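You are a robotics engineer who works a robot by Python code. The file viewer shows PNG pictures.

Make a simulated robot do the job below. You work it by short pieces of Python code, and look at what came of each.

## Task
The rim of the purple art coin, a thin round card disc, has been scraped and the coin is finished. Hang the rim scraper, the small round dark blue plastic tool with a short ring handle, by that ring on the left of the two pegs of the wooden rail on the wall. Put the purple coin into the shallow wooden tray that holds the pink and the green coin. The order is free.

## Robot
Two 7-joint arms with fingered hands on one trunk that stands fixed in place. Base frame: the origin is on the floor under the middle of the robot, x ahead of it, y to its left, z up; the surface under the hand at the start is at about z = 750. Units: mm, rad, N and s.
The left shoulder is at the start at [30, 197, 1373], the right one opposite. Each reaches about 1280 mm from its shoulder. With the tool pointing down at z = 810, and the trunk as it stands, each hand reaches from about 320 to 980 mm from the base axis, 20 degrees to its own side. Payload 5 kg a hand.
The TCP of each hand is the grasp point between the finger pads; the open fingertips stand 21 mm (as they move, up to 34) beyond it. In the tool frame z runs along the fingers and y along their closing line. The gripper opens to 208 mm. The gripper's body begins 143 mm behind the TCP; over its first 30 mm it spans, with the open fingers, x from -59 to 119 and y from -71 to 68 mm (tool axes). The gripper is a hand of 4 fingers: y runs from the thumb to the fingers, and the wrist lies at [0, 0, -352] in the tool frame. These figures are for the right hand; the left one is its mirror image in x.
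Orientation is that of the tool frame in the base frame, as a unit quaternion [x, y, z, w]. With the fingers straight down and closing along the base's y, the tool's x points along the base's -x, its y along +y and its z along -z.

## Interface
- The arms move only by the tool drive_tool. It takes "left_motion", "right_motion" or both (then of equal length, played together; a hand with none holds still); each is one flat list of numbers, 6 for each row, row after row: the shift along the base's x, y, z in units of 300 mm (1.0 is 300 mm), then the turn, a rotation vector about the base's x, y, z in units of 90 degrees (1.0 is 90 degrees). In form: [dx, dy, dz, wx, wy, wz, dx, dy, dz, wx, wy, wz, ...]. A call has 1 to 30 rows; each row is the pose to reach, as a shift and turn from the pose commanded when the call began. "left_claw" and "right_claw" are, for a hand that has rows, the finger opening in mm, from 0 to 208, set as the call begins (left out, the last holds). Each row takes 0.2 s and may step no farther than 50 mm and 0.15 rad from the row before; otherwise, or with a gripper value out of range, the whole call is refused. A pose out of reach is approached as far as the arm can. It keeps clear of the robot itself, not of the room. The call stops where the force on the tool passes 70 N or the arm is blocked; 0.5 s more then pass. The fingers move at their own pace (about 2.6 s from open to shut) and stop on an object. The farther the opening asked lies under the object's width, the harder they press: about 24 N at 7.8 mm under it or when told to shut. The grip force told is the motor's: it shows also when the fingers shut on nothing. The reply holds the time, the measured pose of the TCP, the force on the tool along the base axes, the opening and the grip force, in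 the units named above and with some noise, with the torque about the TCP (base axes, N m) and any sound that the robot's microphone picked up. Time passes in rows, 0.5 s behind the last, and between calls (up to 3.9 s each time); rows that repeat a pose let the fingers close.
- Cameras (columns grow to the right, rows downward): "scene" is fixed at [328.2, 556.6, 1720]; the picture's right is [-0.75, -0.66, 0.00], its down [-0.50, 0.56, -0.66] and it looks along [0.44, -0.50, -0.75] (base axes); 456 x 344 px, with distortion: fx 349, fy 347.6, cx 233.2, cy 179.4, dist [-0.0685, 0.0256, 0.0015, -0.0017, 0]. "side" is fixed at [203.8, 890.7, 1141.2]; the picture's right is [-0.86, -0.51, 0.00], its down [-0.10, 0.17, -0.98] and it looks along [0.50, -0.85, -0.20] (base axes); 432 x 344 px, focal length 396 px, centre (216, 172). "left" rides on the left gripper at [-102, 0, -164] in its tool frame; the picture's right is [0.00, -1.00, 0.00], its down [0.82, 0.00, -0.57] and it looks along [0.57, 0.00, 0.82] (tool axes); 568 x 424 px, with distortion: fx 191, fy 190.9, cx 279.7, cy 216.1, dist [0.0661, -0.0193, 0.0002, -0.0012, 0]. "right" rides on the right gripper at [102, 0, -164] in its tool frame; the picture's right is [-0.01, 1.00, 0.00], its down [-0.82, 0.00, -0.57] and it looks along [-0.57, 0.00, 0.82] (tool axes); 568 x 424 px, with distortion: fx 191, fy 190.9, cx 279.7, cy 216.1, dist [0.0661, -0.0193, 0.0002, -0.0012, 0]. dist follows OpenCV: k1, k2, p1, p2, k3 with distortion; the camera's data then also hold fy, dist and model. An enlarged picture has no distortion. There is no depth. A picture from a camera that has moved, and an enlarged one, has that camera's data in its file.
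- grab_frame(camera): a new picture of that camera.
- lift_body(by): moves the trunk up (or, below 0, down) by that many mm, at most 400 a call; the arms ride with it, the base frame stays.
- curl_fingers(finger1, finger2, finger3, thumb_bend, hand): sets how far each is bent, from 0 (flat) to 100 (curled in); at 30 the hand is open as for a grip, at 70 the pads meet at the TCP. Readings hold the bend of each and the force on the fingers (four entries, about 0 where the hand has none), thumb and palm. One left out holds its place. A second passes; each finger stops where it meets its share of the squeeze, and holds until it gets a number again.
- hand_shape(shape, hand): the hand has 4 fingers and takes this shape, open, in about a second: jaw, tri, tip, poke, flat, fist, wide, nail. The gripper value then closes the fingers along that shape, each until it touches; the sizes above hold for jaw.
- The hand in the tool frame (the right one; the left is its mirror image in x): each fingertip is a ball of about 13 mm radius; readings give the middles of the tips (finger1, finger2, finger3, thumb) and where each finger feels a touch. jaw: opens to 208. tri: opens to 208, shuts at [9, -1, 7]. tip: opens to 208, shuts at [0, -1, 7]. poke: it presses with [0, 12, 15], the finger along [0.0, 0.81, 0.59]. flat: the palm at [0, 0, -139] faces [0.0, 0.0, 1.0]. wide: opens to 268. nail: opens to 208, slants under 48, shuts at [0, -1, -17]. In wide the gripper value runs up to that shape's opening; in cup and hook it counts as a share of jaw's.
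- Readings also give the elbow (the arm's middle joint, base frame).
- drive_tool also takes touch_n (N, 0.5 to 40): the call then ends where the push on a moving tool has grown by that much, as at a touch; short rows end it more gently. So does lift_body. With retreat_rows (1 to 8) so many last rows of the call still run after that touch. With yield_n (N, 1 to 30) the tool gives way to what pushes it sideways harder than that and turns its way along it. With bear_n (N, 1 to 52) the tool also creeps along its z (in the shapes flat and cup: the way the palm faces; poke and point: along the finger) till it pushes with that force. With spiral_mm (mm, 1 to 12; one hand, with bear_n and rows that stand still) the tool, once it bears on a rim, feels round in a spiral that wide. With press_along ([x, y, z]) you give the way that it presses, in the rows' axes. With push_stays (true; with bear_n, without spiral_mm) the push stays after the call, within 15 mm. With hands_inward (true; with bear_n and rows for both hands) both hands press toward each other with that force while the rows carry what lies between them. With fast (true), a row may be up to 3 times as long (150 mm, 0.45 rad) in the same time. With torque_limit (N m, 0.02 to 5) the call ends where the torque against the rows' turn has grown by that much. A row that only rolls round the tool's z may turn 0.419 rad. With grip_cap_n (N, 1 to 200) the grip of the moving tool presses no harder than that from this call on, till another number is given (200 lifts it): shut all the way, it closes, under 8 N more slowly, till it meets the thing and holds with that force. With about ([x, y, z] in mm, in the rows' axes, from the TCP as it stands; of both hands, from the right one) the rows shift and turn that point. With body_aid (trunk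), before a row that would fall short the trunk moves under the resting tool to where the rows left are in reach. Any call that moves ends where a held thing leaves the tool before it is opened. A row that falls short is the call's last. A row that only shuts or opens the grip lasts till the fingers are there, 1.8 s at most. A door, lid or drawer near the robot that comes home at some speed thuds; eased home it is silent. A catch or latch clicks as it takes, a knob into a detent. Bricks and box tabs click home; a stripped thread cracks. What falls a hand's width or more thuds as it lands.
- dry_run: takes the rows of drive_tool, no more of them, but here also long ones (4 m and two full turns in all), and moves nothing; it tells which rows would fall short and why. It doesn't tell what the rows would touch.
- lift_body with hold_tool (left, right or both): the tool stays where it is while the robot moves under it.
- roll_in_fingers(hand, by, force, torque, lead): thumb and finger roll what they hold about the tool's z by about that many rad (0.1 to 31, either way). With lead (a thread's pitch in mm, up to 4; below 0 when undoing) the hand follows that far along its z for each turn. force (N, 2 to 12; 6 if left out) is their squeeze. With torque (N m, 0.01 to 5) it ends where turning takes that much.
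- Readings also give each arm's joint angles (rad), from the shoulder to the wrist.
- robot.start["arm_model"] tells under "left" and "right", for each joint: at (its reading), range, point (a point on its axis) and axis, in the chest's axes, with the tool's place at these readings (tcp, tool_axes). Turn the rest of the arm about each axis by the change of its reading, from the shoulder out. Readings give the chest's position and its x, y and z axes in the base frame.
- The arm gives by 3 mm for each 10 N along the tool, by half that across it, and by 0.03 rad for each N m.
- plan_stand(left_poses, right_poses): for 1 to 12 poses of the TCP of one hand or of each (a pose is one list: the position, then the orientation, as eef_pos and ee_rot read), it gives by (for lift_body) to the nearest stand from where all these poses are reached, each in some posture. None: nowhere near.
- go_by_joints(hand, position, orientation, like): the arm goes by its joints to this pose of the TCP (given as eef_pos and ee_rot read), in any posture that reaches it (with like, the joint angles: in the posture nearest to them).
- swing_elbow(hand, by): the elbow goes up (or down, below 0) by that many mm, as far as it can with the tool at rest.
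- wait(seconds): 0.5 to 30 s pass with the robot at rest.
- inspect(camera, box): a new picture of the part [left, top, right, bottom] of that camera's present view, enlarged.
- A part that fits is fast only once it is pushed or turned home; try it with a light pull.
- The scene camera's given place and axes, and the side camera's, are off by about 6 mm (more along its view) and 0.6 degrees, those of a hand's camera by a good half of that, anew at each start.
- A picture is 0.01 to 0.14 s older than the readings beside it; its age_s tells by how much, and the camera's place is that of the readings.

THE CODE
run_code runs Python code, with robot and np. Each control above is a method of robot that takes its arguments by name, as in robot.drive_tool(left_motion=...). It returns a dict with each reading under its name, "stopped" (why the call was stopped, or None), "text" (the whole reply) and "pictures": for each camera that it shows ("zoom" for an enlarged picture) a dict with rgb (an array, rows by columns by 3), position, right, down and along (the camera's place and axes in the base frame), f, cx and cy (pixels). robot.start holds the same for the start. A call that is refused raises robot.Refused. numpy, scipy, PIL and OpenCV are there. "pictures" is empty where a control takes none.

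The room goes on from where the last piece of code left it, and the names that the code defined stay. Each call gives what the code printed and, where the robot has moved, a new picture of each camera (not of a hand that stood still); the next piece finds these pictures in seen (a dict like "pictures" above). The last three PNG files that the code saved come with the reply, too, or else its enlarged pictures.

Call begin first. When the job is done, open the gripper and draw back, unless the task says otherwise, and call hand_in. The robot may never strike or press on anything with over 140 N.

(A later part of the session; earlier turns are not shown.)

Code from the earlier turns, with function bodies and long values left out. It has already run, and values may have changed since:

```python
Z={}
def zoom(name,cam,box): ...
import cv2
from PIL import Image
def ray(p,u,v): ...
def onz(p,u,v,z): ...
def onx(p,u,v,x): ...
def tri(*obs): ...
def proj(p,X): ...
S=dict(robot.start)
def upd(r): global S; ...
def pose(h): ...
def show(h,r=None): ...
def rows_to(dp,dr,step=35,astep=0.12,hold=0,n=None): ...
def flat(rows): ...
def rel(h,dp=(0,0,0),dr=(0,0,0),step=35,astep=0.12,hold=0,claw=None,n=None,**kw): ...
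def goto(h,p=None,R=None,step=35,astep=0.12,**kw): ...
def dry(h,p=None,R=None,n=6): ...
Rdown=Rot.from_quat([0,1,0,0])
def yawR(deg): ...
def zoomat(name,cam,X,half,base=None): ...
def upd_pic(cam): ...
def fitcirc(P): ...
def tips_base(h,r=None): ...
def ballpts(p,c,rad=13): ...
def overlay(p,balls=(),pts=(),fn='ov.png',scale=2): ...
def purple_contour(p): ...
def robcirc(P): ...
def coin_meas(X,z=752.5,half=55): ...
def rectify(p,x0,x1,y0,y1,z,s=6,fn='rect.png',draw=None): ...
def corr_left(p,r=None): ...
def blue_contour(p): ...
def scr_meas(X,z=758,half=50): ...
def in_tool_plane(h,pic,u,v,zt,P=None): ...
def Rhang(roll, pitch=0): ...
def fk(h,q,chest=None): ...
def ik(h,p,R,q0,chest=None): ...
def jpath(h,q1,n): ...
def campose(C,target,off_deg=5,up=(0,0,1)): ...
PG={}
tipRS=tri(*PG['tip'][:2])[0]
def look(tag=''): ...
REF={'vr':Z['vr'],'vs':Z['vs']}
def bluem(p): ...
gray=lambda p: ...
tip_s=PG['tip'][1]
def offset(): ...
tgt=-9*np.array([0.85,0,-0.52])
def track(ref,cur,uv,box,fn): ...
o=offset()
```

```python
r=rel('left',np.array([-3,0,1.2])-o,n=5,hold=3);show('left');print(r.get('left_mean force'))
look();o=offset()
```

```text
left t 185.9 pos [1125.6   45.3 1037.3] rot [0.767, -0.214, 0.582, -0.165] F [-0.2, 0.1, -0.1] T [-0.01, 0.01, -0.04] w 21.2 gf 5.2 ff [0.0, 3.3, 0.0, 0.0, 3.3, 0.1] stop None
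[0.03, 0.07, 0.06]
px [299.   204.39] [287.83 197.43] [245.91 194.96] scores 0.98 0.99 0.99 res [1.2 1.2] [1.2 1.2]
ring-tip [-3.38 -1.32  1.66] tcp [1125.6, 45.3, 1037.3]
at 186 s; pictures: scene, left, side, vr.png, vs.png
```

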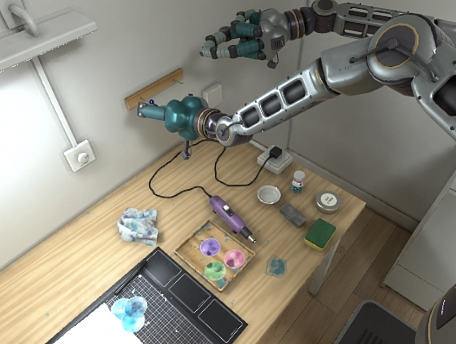

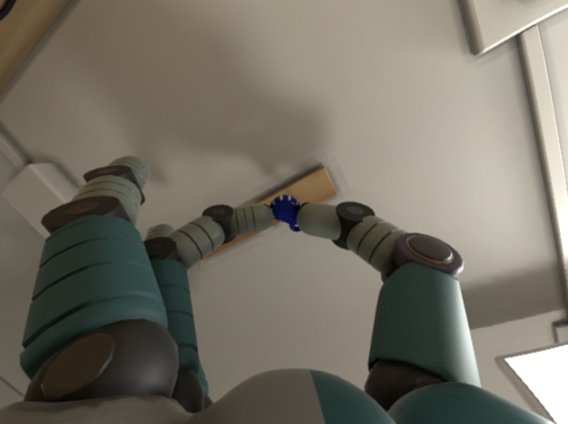

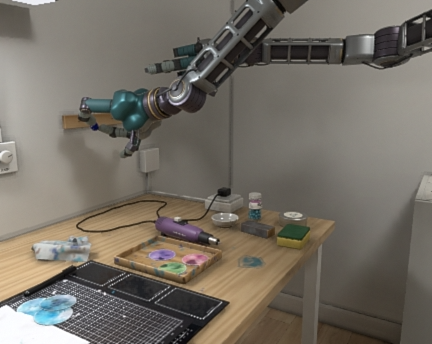

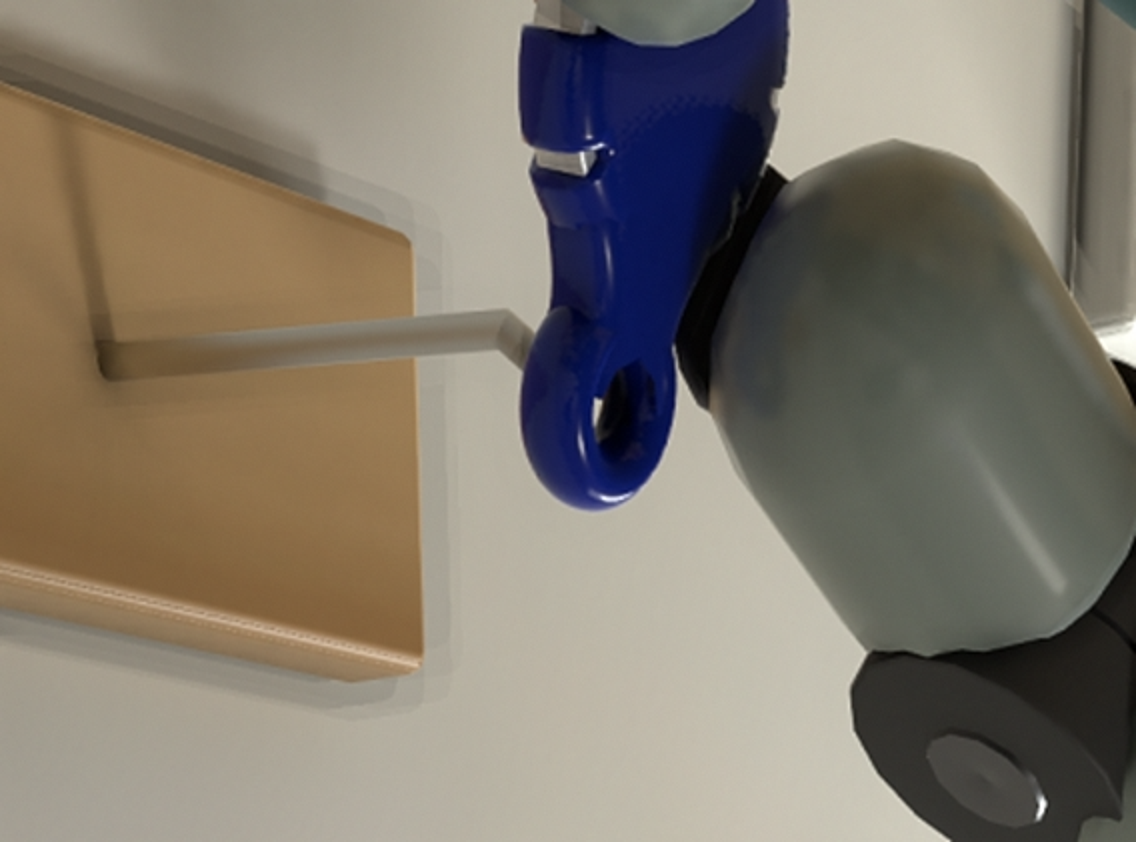

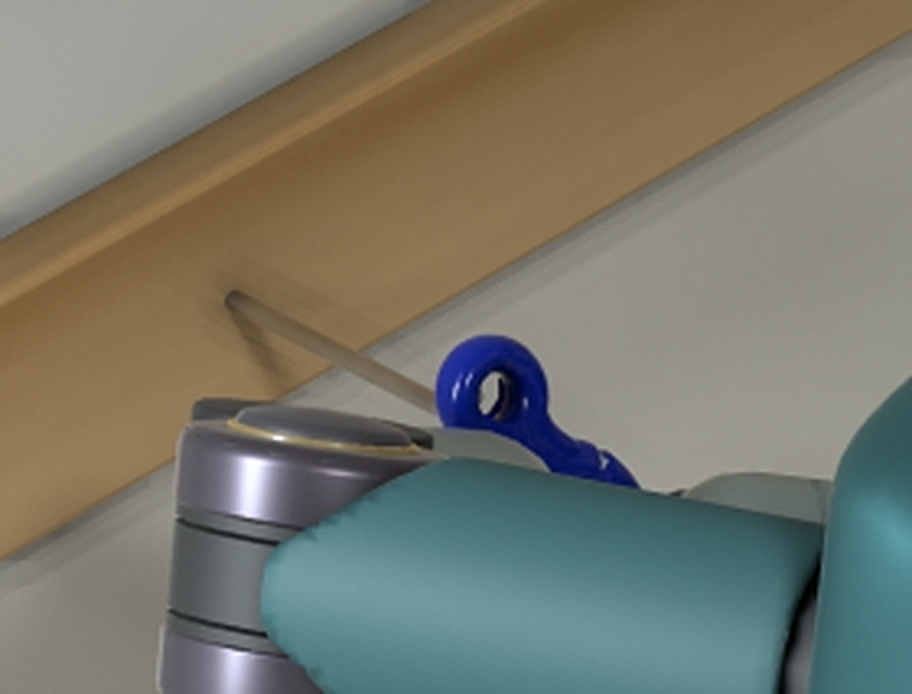

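```python
r=rel('left',np.array([-1,0,0.3])-o,n=4,hold=3);show('left');print(r.get('left_mean force'))
look();o=offset()
```

```text
left t 187.4 pos [1129.7   47.5 1036.3] rot [0.766, -0.215, 0.583, -0.165] F [-0.9, -0.3, -0.3] T [0.01, -0.02, 0.0] w 21.2 gf 5.0 ff [0.0, 3.7, 0.0, 0.0, 3.2, 0.1] stop None
[-0.18, -0.71, -0.05]
px [288.21 200.92] [288.16 197.33] [232.43 196.58] scores 0.98 1.0 0.99 res [1.2 1.2] [1.19 1.19]
ring-tip [0.46 0.65 0.35] tcp [1129.7, 47.5, 1036.3]
at 187 s; pictures: scene, left, side, vr.png, vs.png
```

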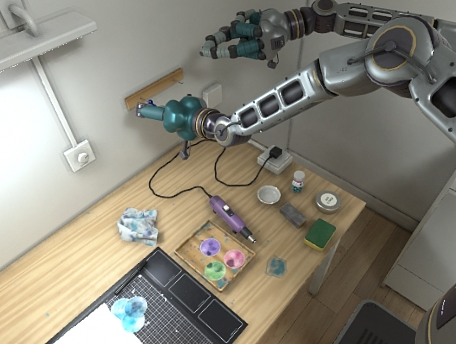

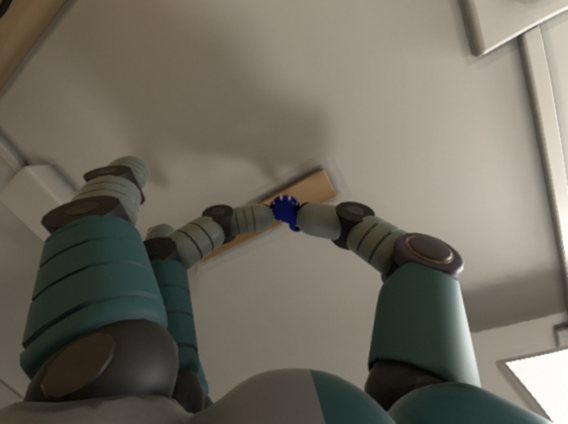

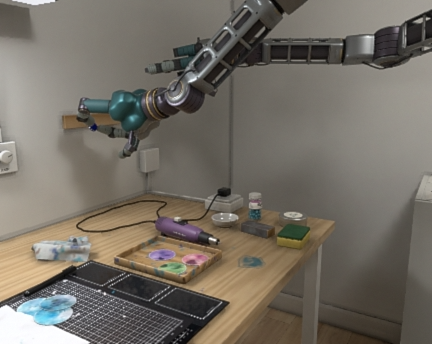

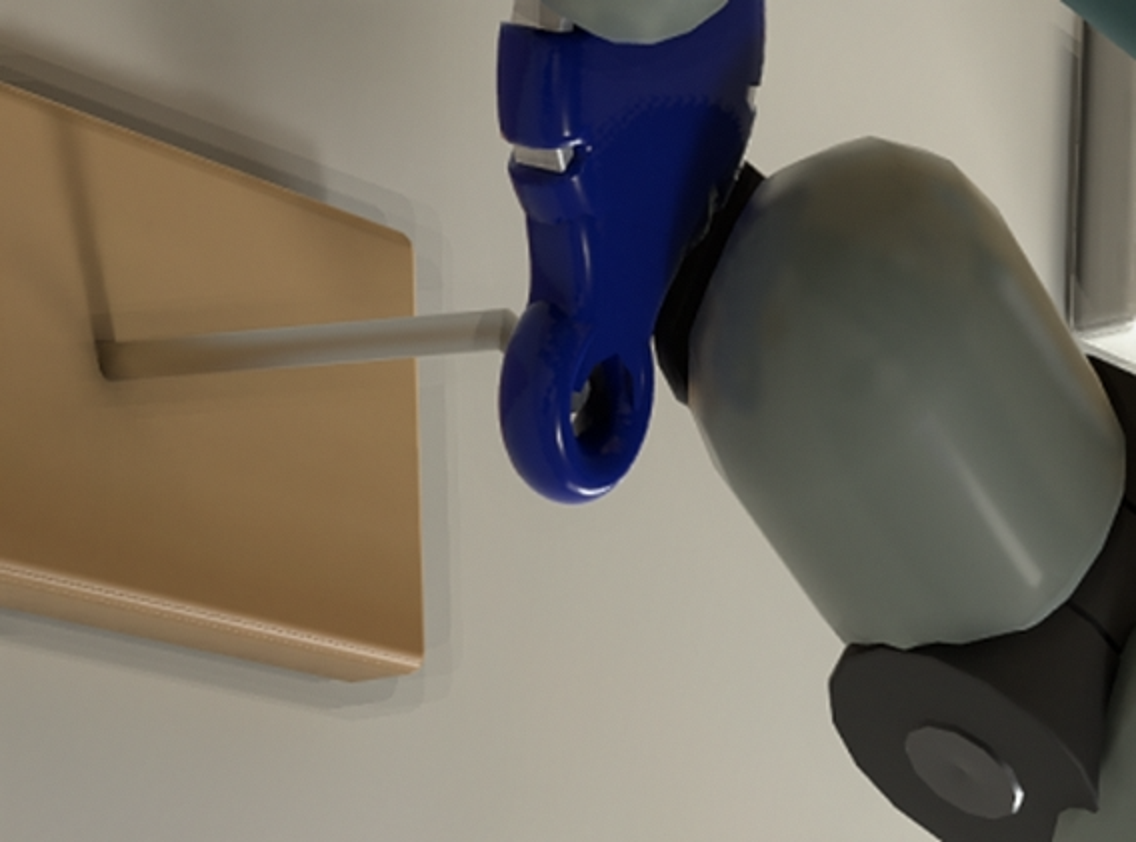

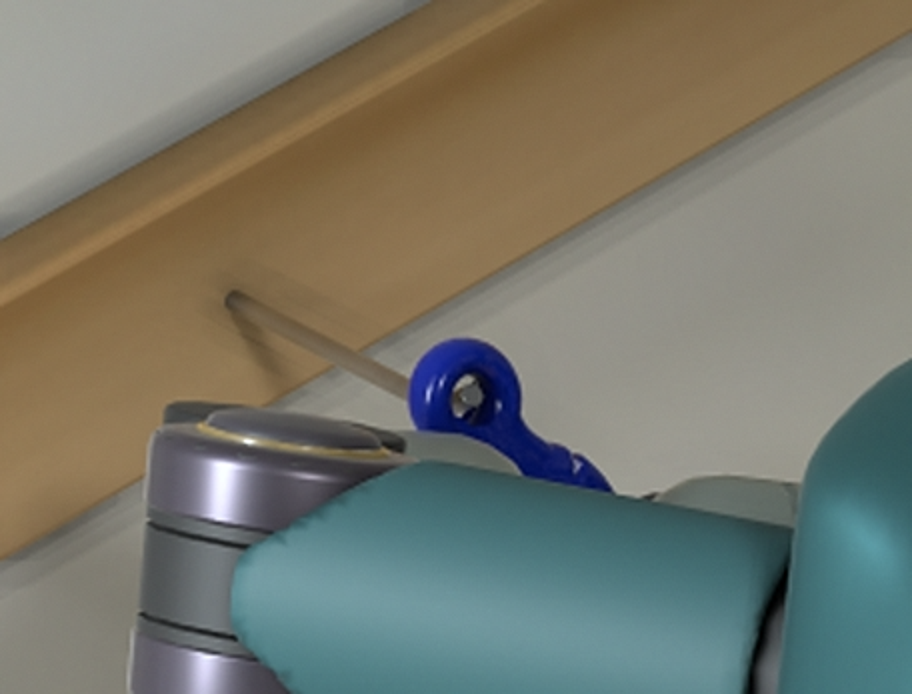

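```python
r=rel('left',np.array([3.5,0.2,-2.7])-o,n=4,hold=3);show('left');print(r.get('left_mean force'))
look();o=offset()
if abs(o[1])<1.6 and abs(o[2]+0.77*o[0])<1.8:
    r=rel('left',np.array([7.5,0,-5.5])-o,n=4,hold=3);show('left');print(r.get('left_mean force'))
    look();o=offset()
```

```text
left t 188.9 pos [1132.8   47.4 1033.4] rot [0.766, -0.215, 0.583, -0.165] F [1.2, -0.1, 0.8] T [0.03, -0.01, 0.01] w 21.2 gf 4.8 ff [0.0, 3.6, 0.0, 0.0, 3.8, 0.1] stop None
[0.48, -0.21, 0.86]
px [268.16 176.65] [288.23 197.17] [229.02 201.77] scores 0.91 0.99 0.97 res [1.23 1.23] [1.15 1.15]
ring-tip [ 4.14 -0.24 -3.57] tcp [1132.8, 47.4, 1033.4]
left t 191.1 pos [1134.1   47.7 1032. ] rot [0.767, -0.214, 0.582, -0.165] F [0.3, 1.1, -1.1] T [0.0, 0.0, 0.0] w 21.2 gf 5.2 ff [0.0, 3.6, 0.0, 0.0, 3.6, 0.1] stop None
[0.19, 0.08, -0.05]
px [255.96 178.34] [287.8  197.36] [223.88 198.26] scores 0.91 0.99 0.95 res [1.25 1.25] [1.17 1.17]
ring-tip [ 6.62 -0.41 -3.65] tcp [1134.1, 47.7, 1032.0]
at 191 s; pictures: scene, left, side, vr.png, vs.png
```

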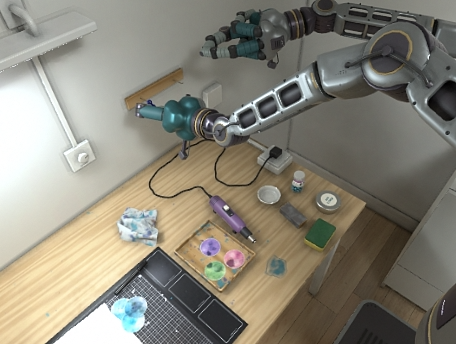

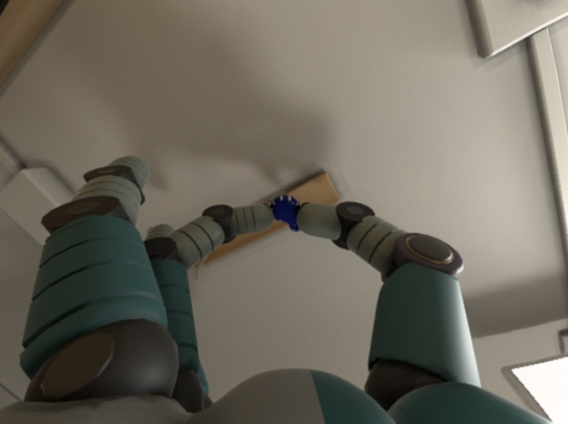

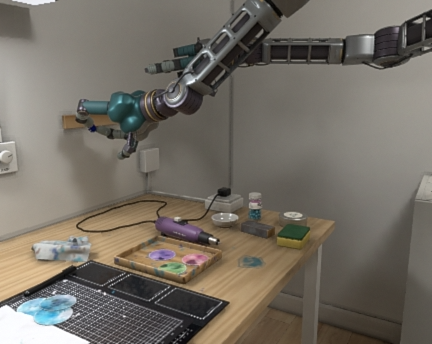

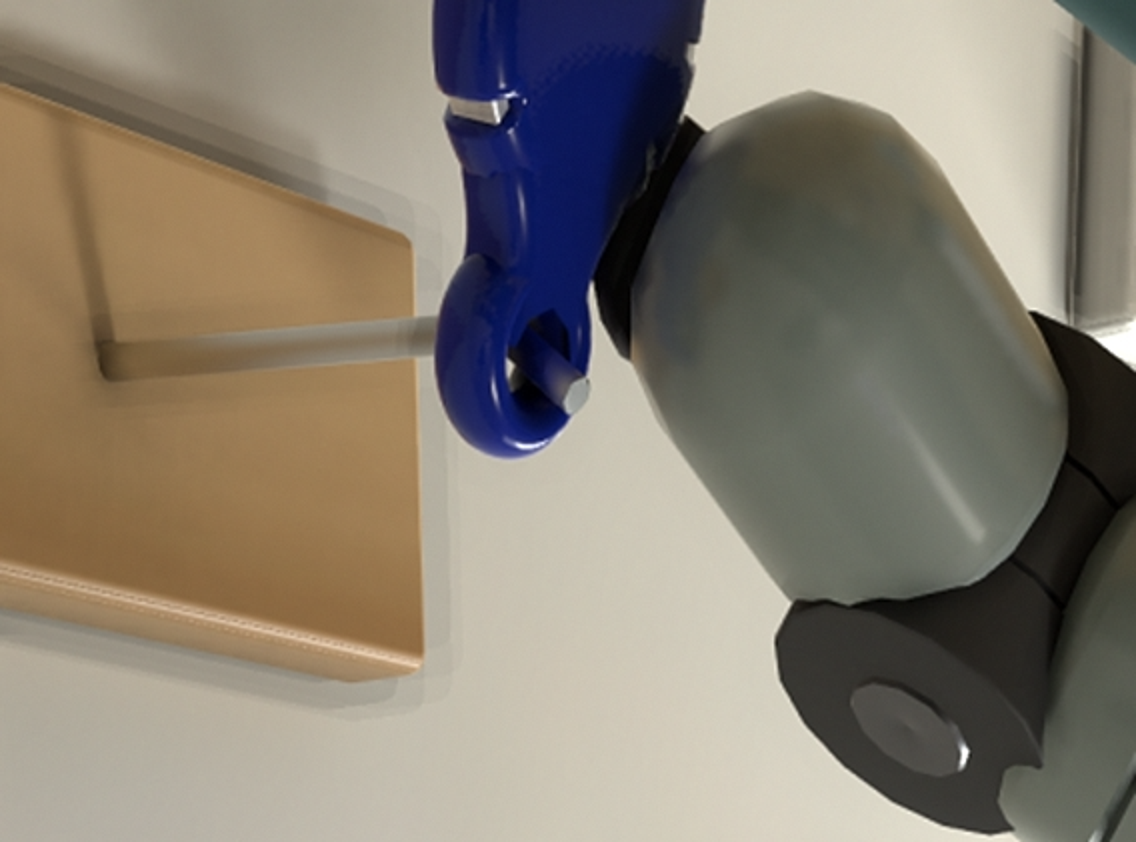

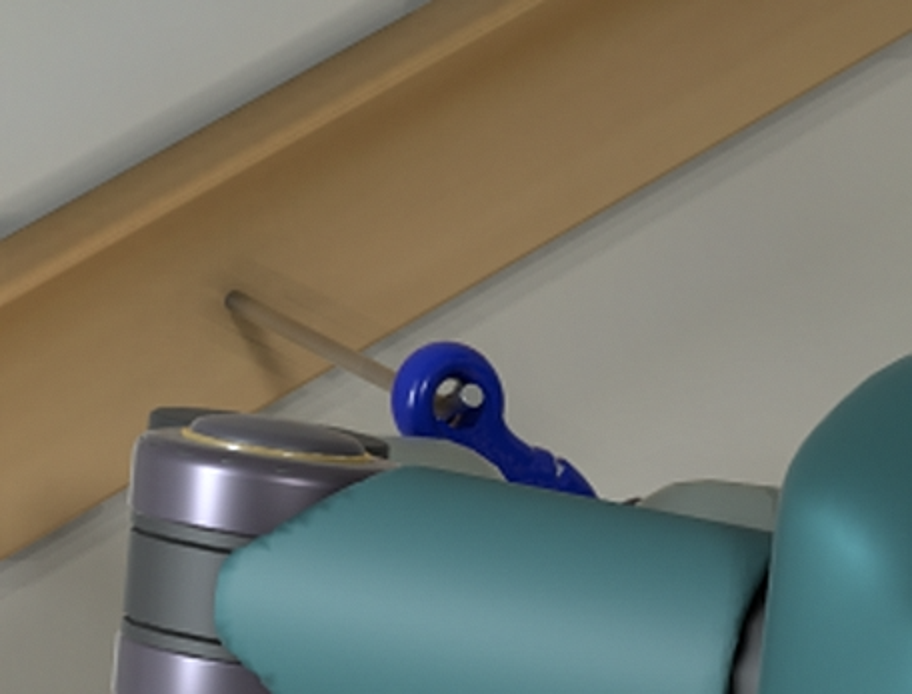

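```python
def pegz(x): return -0.77*x if x<7.8 else -6.0-0.08*(x-7.8)
for x in [10.5,15,21,27]:
    r=rel('left',np.array([x,0,pegz(x)])-o,n=4,hold=3);print('F',r.get('left_mean force'),r['left_finger forces'],r['stopped'])
    look();o=offset()
    if abs(o[1])>2 or abs(o[2]-pegz(o[0]))>2.2 or abs(o[0]-x)>3.5 or np.linalg.norm(r.get('left_mean force'))>1.8: print('check');break
```

```text
F [0.22, -0.15, -0.2] [0.0, 3.4, 0.0, 0.0, 3.2, 0.0] None
px [244.65 166.83] [287.78 197.02] [215.61 202.19] scores 0.9 0.98 0.92 res [1.3 1.3] [1.17 1.17]
ring-tip [ 9.78  0.53 -5.93] tcp [1139.0, 48.5, 1030.0]
F [0.03, -0.27, 0.0] [0.0, 3.3, 0.0, 0.1, 3.1, 0.1] None
px [219.86 172.33] [287.98 197.35] [205.86 192.86] scores 0.93 0.97 0.93 res [1.26 1.26] [1.18 1.18]
ring-tip [14.91 -0.24 -5.67] tcp [1143.6, 47.8, 1028.9]
F [0.0, -0.21, 0.59] [0.0, 3.5, 0.1, 0.0, 3.9, 0.1] None
px [193.78 168.13] [287.92 197.25] [196.09 188.22] scores 0.9 0.92 0.97 res [1.29 1.29] [1.16 1.16]
ring-tip [20.36 -0.84 -6.94] tcp [1150.9, 47.8, 1029.0]
F [0.22, 0.23, -0.01] [0.1, 4.1, 0.0, 0.0, 3.8, 0.0] None
px [176.45 171.2 ] [287.55 197.07] [184.65 183.12] scores 0.86 0.84 0.95 res [1.25 1.25] [1.18 1.18]
ring-tip [24.8  -0.31 -7.09] tcp [1155.8, 48.7, 1026.6]
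at 197 s; pictures: scene, left, side, vr.png, vs.png
```

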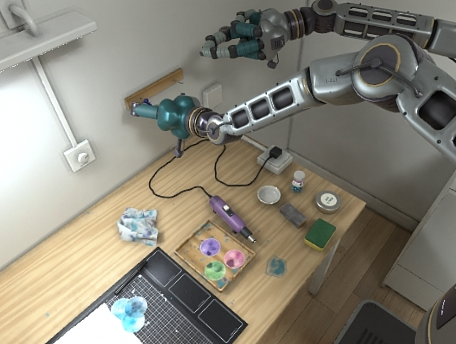

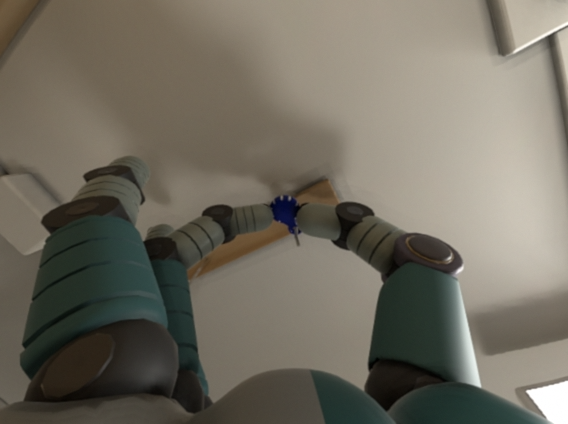

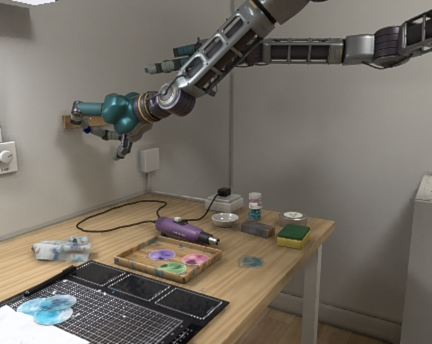

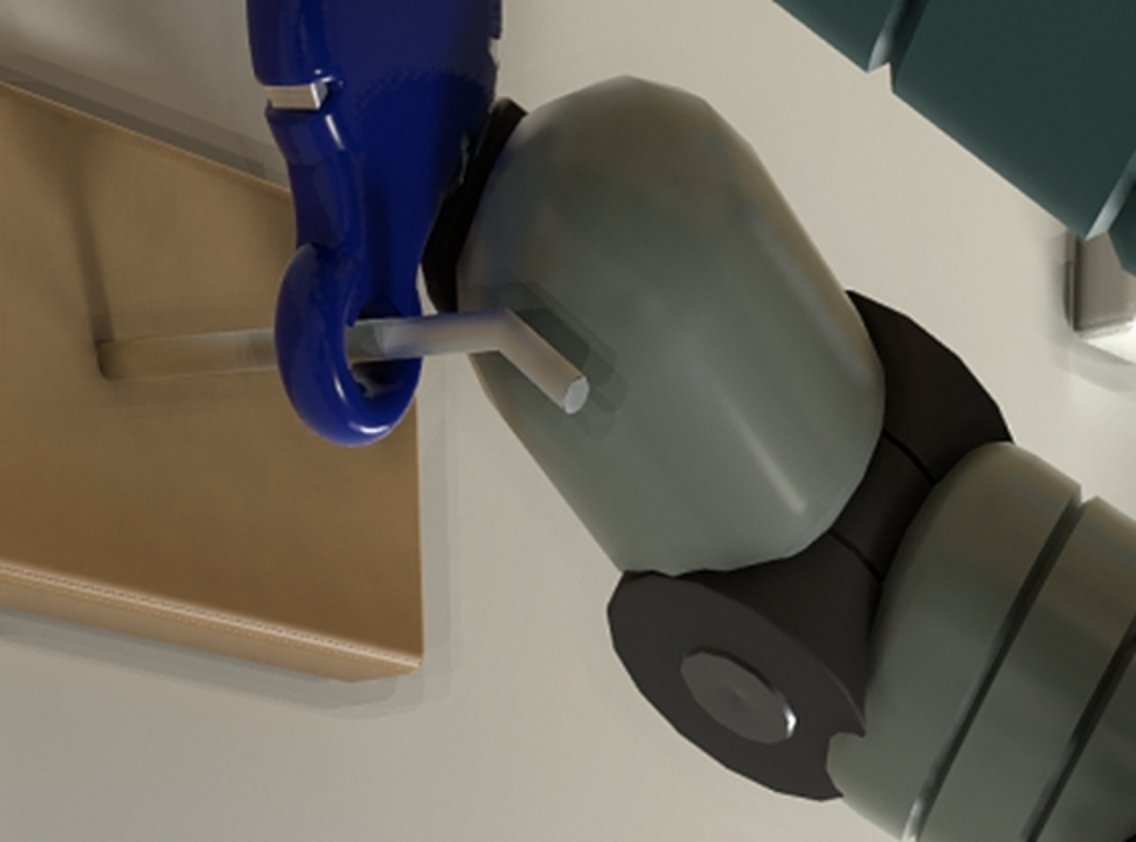

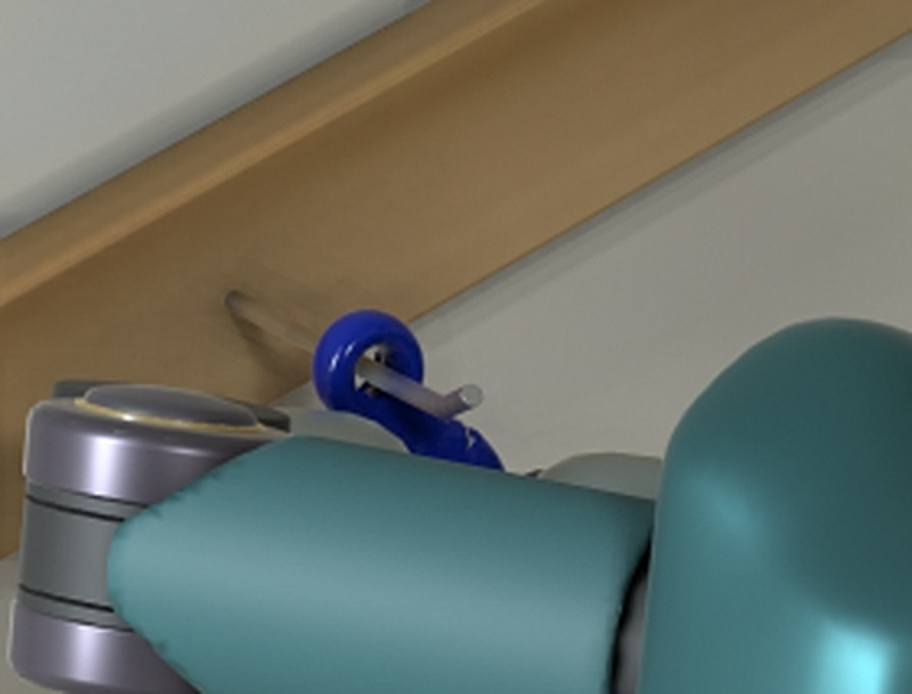

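```python
r=rel('left',[5,0,-1.2],n=4,hold=3);print('F',r.get('left_mean force'),r['left_finger forces'],r['stopped']);show('left')
r=rel('left',hold=8,claw=44);show('left');print(r['left_fingertips'])
def look2():
    a=zoomat('vr','right',tipRS+[25,0,-22],48);b=zoomat('vs','scene',tipRS+[25,0,-15],25)
    Image.fromarray(np.ascontiguousarray(a['rgb'][::-1,::-1])).save('vr.png');Image.fromarray(b['rgb']).save('vs.png')
    c=zoomat('vl','left',tipRS+[25,0,-25],70);Image.fromarray(c['rgb']).save('vl.png')
look2()
```

```text
F [0.33, 0.55, 2.04] [0.0, 4.2, 0.0, 0.0, 5.1, 0.0] None
left t 198.6 pos [1161.3   48.6 1026.5] rot [0.766, -0.214, 0.583, -0.164] F [-0.9, -0.3, 1.9] T [-0.01, 0.01, -0.02] w 20.5 gf 4.7 ff [0.0, 4.2, 0.0, 0.0, 5.1, 0.0] stop None
left t 201.4 pos [1162.6   47.3 1027.2] rot [0.767, -0.214, 0.582, -0.166] F [-1.2, 0.4, 0.5] T [-0.03, 0.02, 0.03] w 43.7 gf 0.1 ff [0.0, 0.0, 0.1, 0.1, 0.0, 0.0] stop None
[[-36.2, 163.5, -18.9], [-0.3, 35.3, -16.6], [37.8, 163.7, -19.1], [-0.2, -38.4, -17.8]]
at 201 s; pictures: scene, left, side, vr.png, vs.png, vl.png
```

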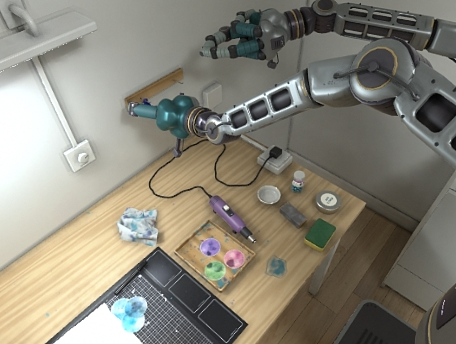

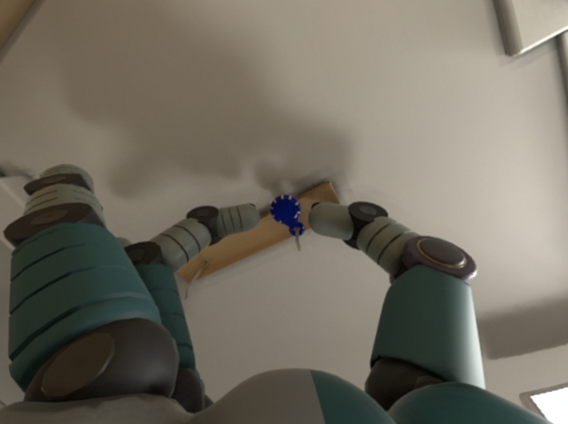

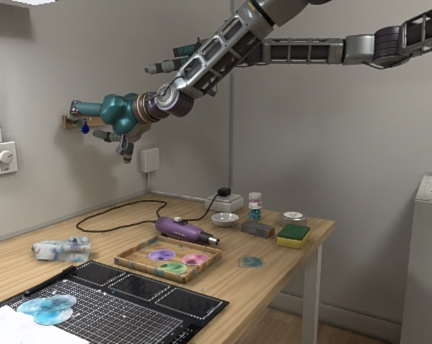

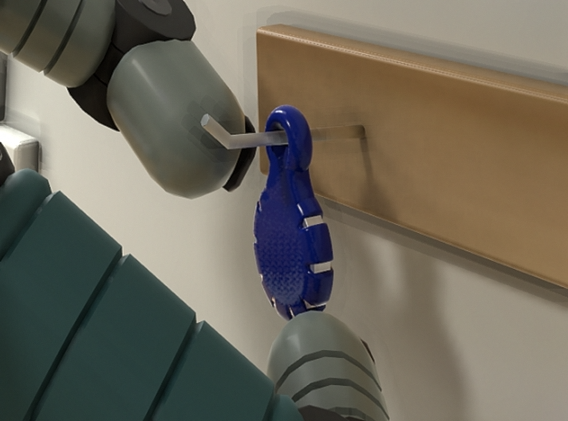

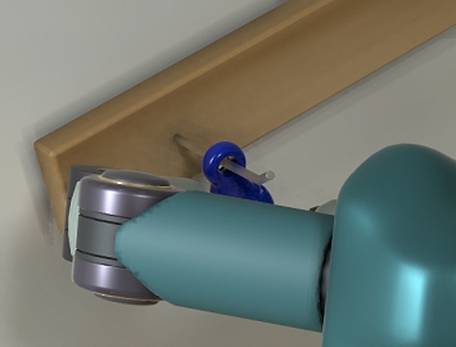

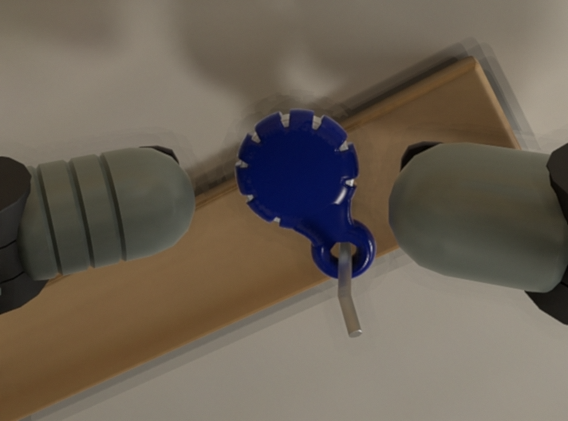

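```python
r=rel('left',[-50,0,0],step=8);show('left')
r=rel('left',[-110,0,15],step=20,hold=1,grip_cap_n=200);show('left');print(r['left_joint angles'],r['left_elbow'])
look2()
r=goto('right',[900,-290,1220],None,step=25);show('right');print(r['right_joint angles'])
```

```text
left t 203.3 pos [1111.7   49.  1026.7] rot [0.766, -0.213, 0.583, -0.165] F [-0.3, -0.1, -0.5] T [0.01, 0.02, -0.02] w 43.6 gf 0.0 ff [0.0, 0.0, 0.1, 0.0, 0.0, 0.1] stop None
left t 205.0 pos [1002.    49.2 1042.6] rot [0.766, -0.214, 0.583, -0.165] F [0.6, 0.1, -0.1] T [-0.02, 0.0, -0.01] w 43.6 gf 0.1 ff [0.0, 0.0, 0.0, 0.1, 0.1, 0.0] stop None
[-0.71, 1.461, -0.846, 1.663, 0.309, -0.833, -1.679] [414.1, -63.8, 1493.6]
right t 207.3 pos [ 896.3 -292.3 1219.2] rot [-0.351, 0.688, 0.29, 0.565] F [0.1, -0.6, -0.3] T [0.01, -0.01, -0.02] w 0.0 gf 0.1 ff [0.0, 0.1, 0.0, 0.0, 0.0, 0.1] stop None
[1.185, 1.454, 1.536, 1.393, -0.559, 0.785, -2.861]
at 207 s; pictures: scene, right, left, side, vr.png, vs.png, vl.png
```

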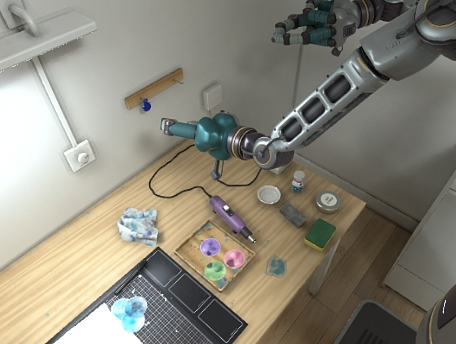

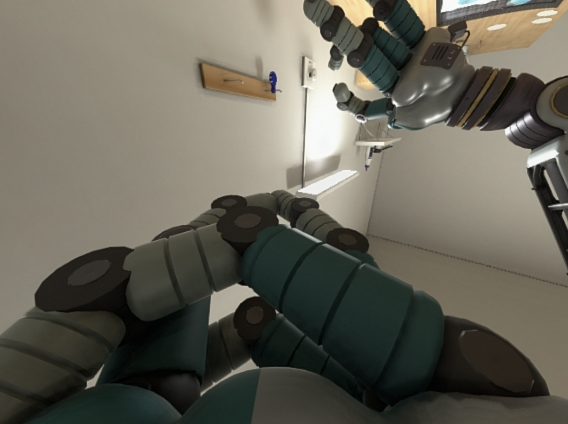

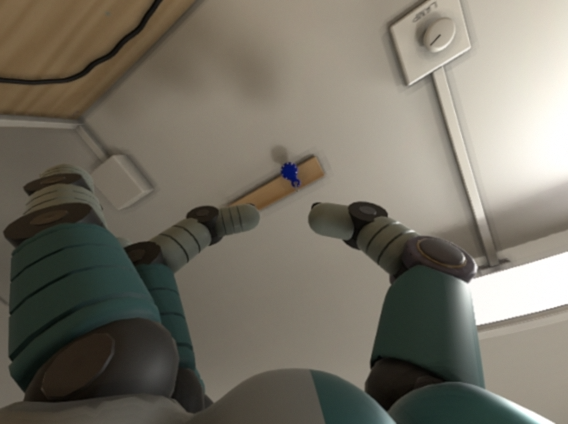

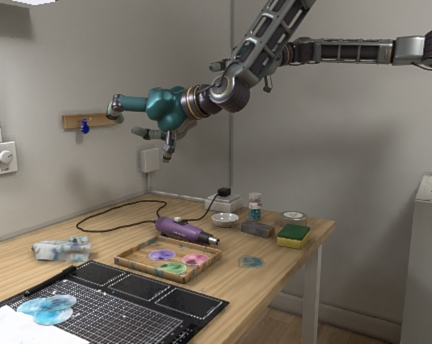

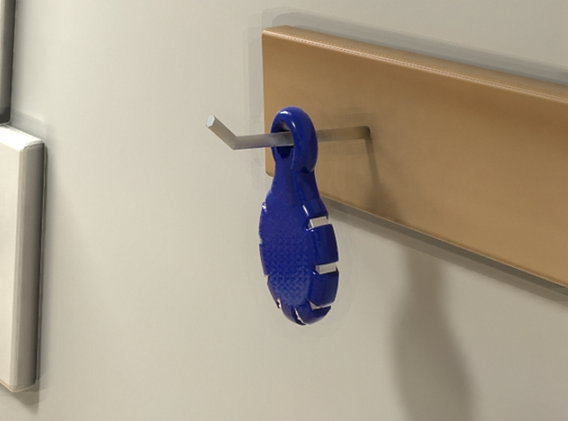

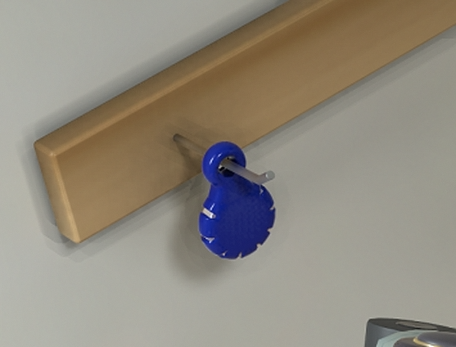

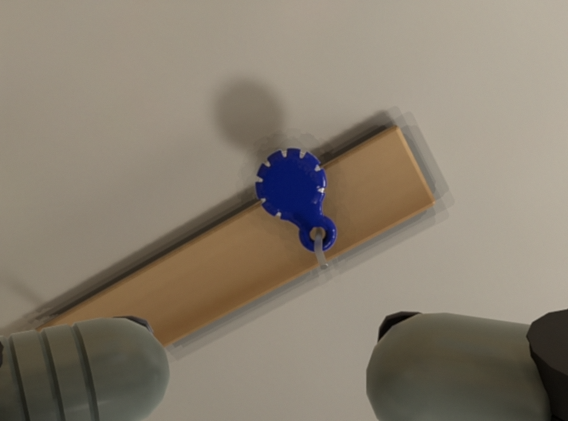

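```python
qm=np.array([0.2,0.9,-0.1,1.25,-0.3,0.95,-1.7])
rows=jpath('left',qm,28);A=np.array(rows);P=pose('left')[0]+A[:,:3]*300
print(P[::3],np.linalg.norm(np.diff(P,axis=0),axis=1).max())
print(robot.dry_run(left_motion=flat(rows))['text'])
```

```text
[[ 999.34   62.08 1022.38]
 [ 990.93   94.9   965.5 ]
 [ 975.87  122.53  923.76]
 [ 957.08  148.25  897.72]
 [ 936.3   175.34  886.78]
 [ 914.09  206.57  889.58]
 [ 890.06  243.87  904.45]
 [ 863.14  288.07  929.69]
 [ 831.91  338.93  963.87]
 [ 794.87  395.12 1005.87]] 27.554788287143612
every row is in reach
left fingertips at the last pose, as now bent (base frame): [[754.0, 232.0, 1027.0], [795.0, 360.0, 1019.0], [828.0, 230.0, 1024.0], [798.0, 433.0, 1020.0]]
at 207 s; pictures: scene, side
```

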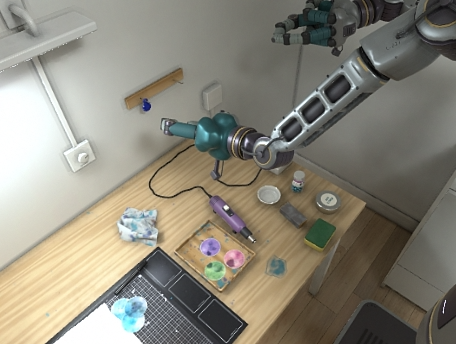

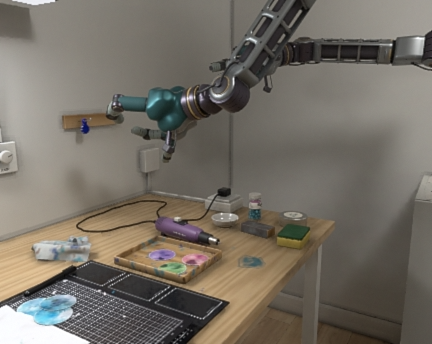

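```python
A=np.array(rows);s=np.arange(1,len(A)+1)/len(A)
A[:,2]+=(100*np.sin(np.pi*s)+30*s)/300
print(robot.dry_run(left_motion=flat(A))['text'])
r=upd(robot.drive_tool(left_motion=flat(A)));show('left');print(r['left_joint angles'],r['left_elbow'])
p,R=pose('left');yaw=(R*Rdown.inv()).as_rotvec();print(np.degrees(yaw))
r=rel('left',[0,30,50],[0,0,np.radians(90)]);show('left');print(r['left_joint angles'])
r=goto('left',[783.8,460.1,1179.2],Rdown,hold=2);show('left');print(r['left_joint angles'],r['left_elbow'])
r=upd(robot.hand_shape(shape='jaw',hand='left'))
z=zoom('pp','left',[120,55,360,235]);
```

```text
every row is in reach
left fingertips at the last pose, as now bent (base frame): [[754.0, 232.0, 1057.0], [795.0, 360.0, 1049.0], [828.0, 230.0, 1054.0], [798.0, 433.0, 1050.0]]
left t 213.9 pos [ 795.5  395.7 1033.7] rot [1.0, -0.019, -0.009, 0.009] F [0.4, -0.3, 0.5] T [0.01, -0.02, 0.01] w 43.6 gf 0.0 ff [0.1, 0.1, 0.0, 0.1, 0.0, 0.1] stop None
[0.017, 0.894, -0.401, 1.264, -0.014, 0.949, -1.864] [429.7, 308.4, 1621.7]
[  1.6    1.6  177.81]
left t 217.3 pos [ 796.9  424.8 1082.9] rot [0.717, 0.696, 0.0, 0.015] F [-0.5, 0.1, -1.2] T [-0.01, -0.06, 0.0] w 43.7 gf 0.0 ff [0.1, 0.0, 0.0, 0.0, 0.0, 0.0] stop None
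[-0.159, 0.908, -0.771, 1.274, 0.337, 1.0, -0.539]
left t 220.6 pos [ 783.9  460.4 1181.2] rot [0.002, 1.0, 0.001, 0.0] F [-0.6, -0.3, 0.1] T [-0.01, -0.01, -0.01] w 43.7 gf 0.0 ff [0.1, 0.0, 0.0, 0.0, 0.0, 0.1] stop None
[-0.298, 0.965, -1.166, 1.196, 0.593, 1.244, 0.888] [422.7, 210.1, 1645.5]
pp {'position': array([ 885.4,  460.4, 1342.3]), 'right': array([-0., -1., -0.]), 'down': array([-0.82,  0.  ,  0.57]), 'along': array([-0.57,  0.  , -0.82]), 'f': 461.5, 'cx': 373.6, 'cy': 375.6, 'age_s': 0.016, 'rgb': (421, 568, 3)}
at 222 s; pictures: scene, left, side, 348_zoom.png
```

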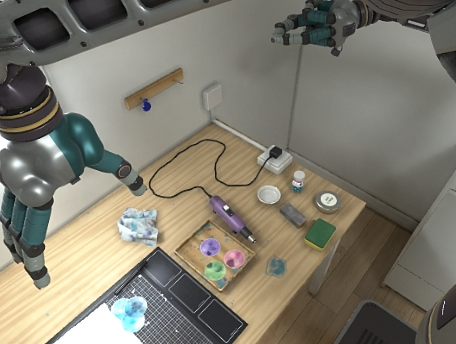

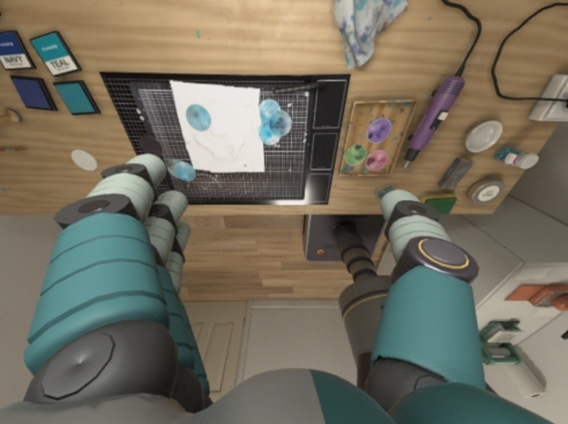

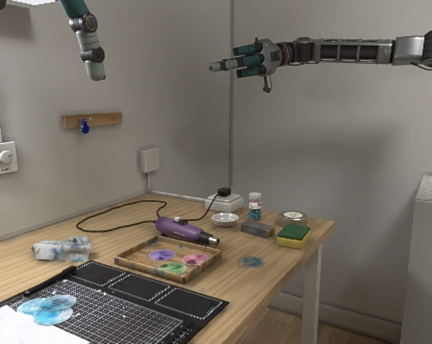

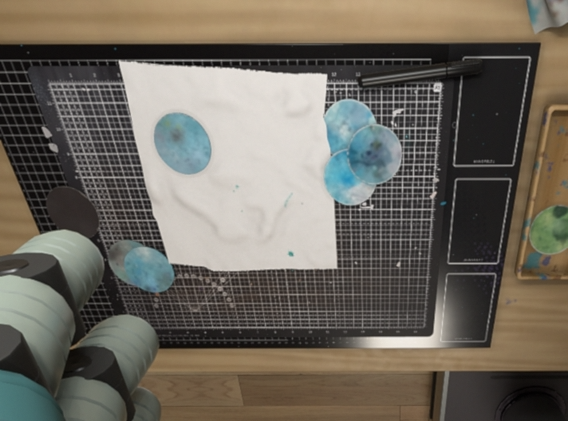

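```python
p0=robot.start['pictures']['left'];p1=seen['left']
def rect2(p,x0,x1,y0,y1,z,s=2):
    xs=np.arange(x1,x0,-1/s);ys=np.arange(y1,y0,-1/s)
    X,Y=np.meshgrid(xs,ys,indexing='ij')
    P=np.stack([X,Y,np.full_like(X,z)],-1)-p['position']
    a=P@p['along'];x=(P@p['right'])/a;y=(P@p['down'])/a
    k1,k2,q1_,q2_,k3=p['dist'];r2=x*x+y*y;sc=1+k1*r2+k2*r2*r2
    u=p['cx']+p['f']*(x*sc+2*q1_*x*y+q2_*(r2+2*x*x));v=p['cy']+p['fy']*(y*sc+q1_*(r2+2*y*y)+2*q2_*x*y)
    return cv2.remap(p['rgb'],u.astype(np.float32),v.astype(np.float32),cv2.INTER_CUBIC)
a=rect2(p0,560,920,340,840,754,1.3);b=rect2(p1,560,920,340,840,754,1.3)
Image.fromarray(np.hstack([a,b])).save('cmp.png')
for im in (a,b):
    m=((im.min(2)>170)&(np.ptp(im.astype(int),axis=2)<22)).astype(np.uint8);m=cv2.morphologyEx(m,cv2.MORPH_OPEN,np.ones((7,7)))
    c=max(cv2.findContours(m,cv2.RETR_EXTERNAL,cv2.CHAIN_APPROX_NONE)[0],key=cv2.contourArea);(u,v),(w,h),ang=cv2.minAreaRect(c)
    print('paper centre',920-v/1.3,840-u/1.3,'size',w/1.3,h/1.3,'angle',ang)
print('coin on paper',onz(p0,186.5,119,755),onz(p1,198,117.5,755))
```

```text
paper centre 762.5688758263221 649.3348341721755 size 229.00848388671875 226.64386455829327 angle 85.13549041748047
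paper centre 765.3846153846154 625.0 size 230.76923076923077 225.3846153846154 angle 90.0
coin on paper [795.6  711.64 755.  ] [802.37 682.96 755.  ]
at 222 s; pictures: cmp.png
```

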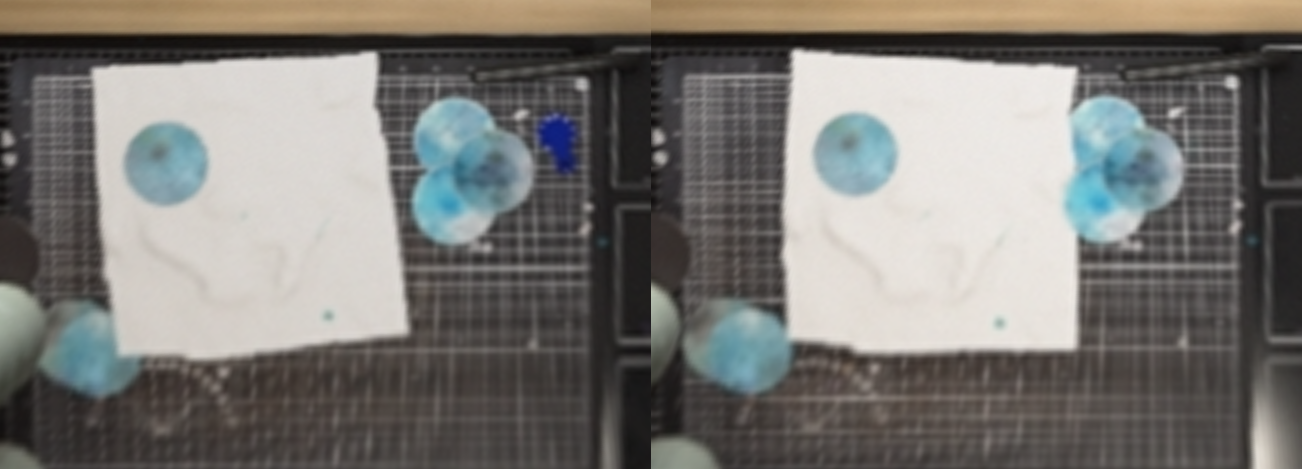

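```python
dry('right',[742,-200,1150],Rdown,n=8)
r=goto('right',[742,-200,1150],Rdown,step=25,astep=0.1,hold=1);show('right')
r=upd(robot.hand_shape(shape='jaw',hand='right'))
r=upd(robot.wait(seconds=3));show('right');show('left')
zoom('f1','side',[55,92,130,150])
zoom('f2','scene',[165,185,345,320])
zoom('f3','scene',[115,60,195,120]);
```

```text
every row is in reach
right fingertips at the last pose, as now bent (base frame): [[706.0, -266.0, 1303.0], [743.0, -199.0, 1138.0], [780.0, -268.0, 1307.0], [743.0, -215.0, 1151.0]]
right t 226.4 pos [ 744.  -198.8 1150.9] rot [0.0, 1.0, 0.0, -0.001] F [-0.1, 0.5, -0.7] T [0.01, 0.0, 0.01] w 0.0 gf 0.1 ff [0.0, 0.0, 0.0, 0.0, 0.1, 0.0] stop None
right t 230.3 pos [ 743.9 -198.6 1151. ] rot [0.001, 1.0, -0.001, -0.001] F [-0.3, 0.0, 0.0] T [-0.01, -0.02, 0.02] w 207.5 gf 0.0 ff [0.0, 0.0, 0.0, 0.0, 0.0, 0.1] stop None
left t 230.3 pos [ 784.7  462.6 1180. ] rot [0.003, 1.0, 0.001, 0.0] F [-0.7, -0.6, -0.2] T [-0.01, -0.02, 0.01] w 207.7 gf 0.0 ff [0.0, 0.0, 0.0, 0.1, 0.0, 0.1] stop None
f1 {'position': array([ 203.8,  890.7, 1141.2]), 'right': array([-0.86, -0.51,  0.  ]), 'down': array([-0.1 ,  0.17, -0.98]), 'along': array([ 0.5 , -0.85, -0.2 ]), 'f': 2281.4, 'cx': 927.4, 'cy': 465.8, 'age_s': 0.034, 'rgb': (344, 432, 3)}
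f2 {'position': array([ 328.2,  556.6, 1720. ]), 'right': array([-0.75, -0.66,  0.  ]), 'down': array([-0.5 ,  0.56, -0.66]), 'along': array([ 0.44, -0.5 , -0.75]), 'f': 870.7, 'cx': 171.7, 'cy': -12.5, 'age_s': 0.016, 'rgb': (347, 456, 3)}
f3 {'position': array([ 328.2,  556.6, 1720. ]), 'right': array([-0.75, -0.66,  0.  ]), 'down': array([-0.5 ,  0.56, -0.66]), 'along': array([ 0.44, -0.5 , -0.75]), 'f': 1952.2, 'cx': 670.2, 'cy': 681.3, 'age_s': 0.016, 'rgb': (347, 456, 3)}
at 230 s; pictures: scene, right, left, side, 354_zoom.png, 355_zoom.png, 356_zoom.png
```

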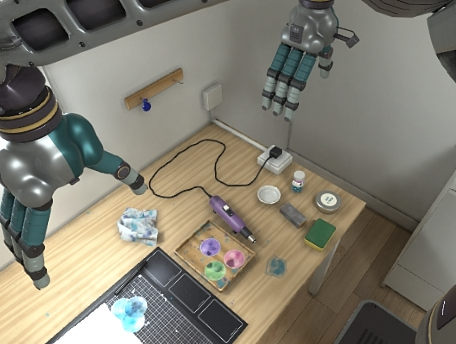

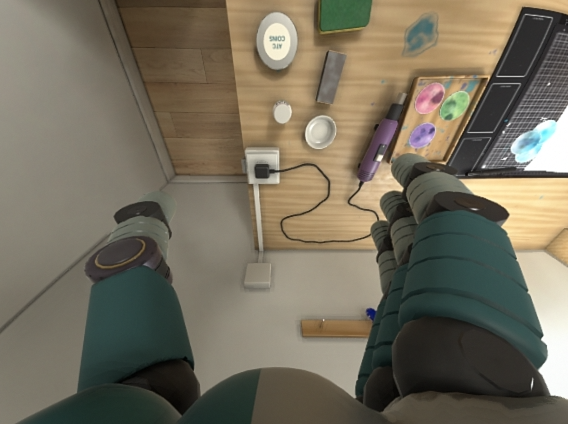

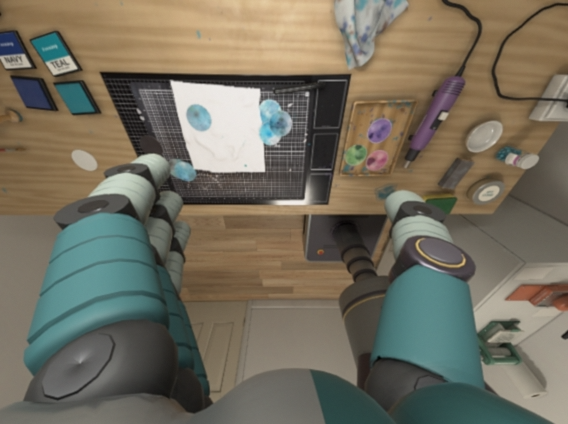

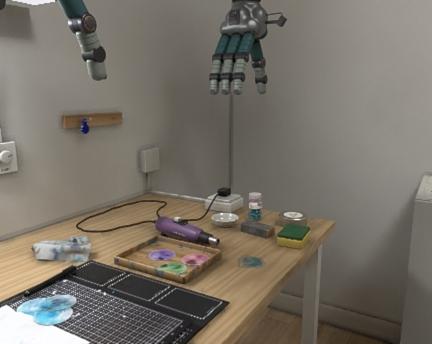

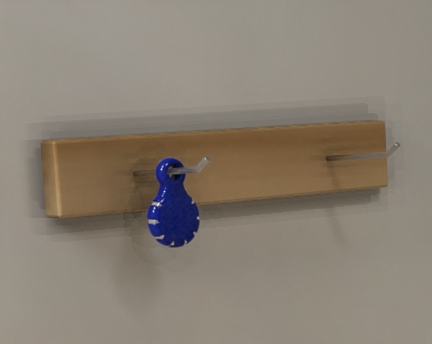

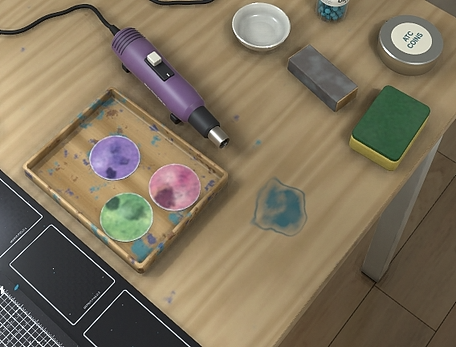

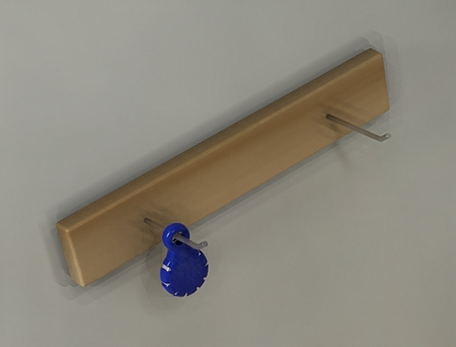

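Request:
hand_in()

```text
Handed in.
```

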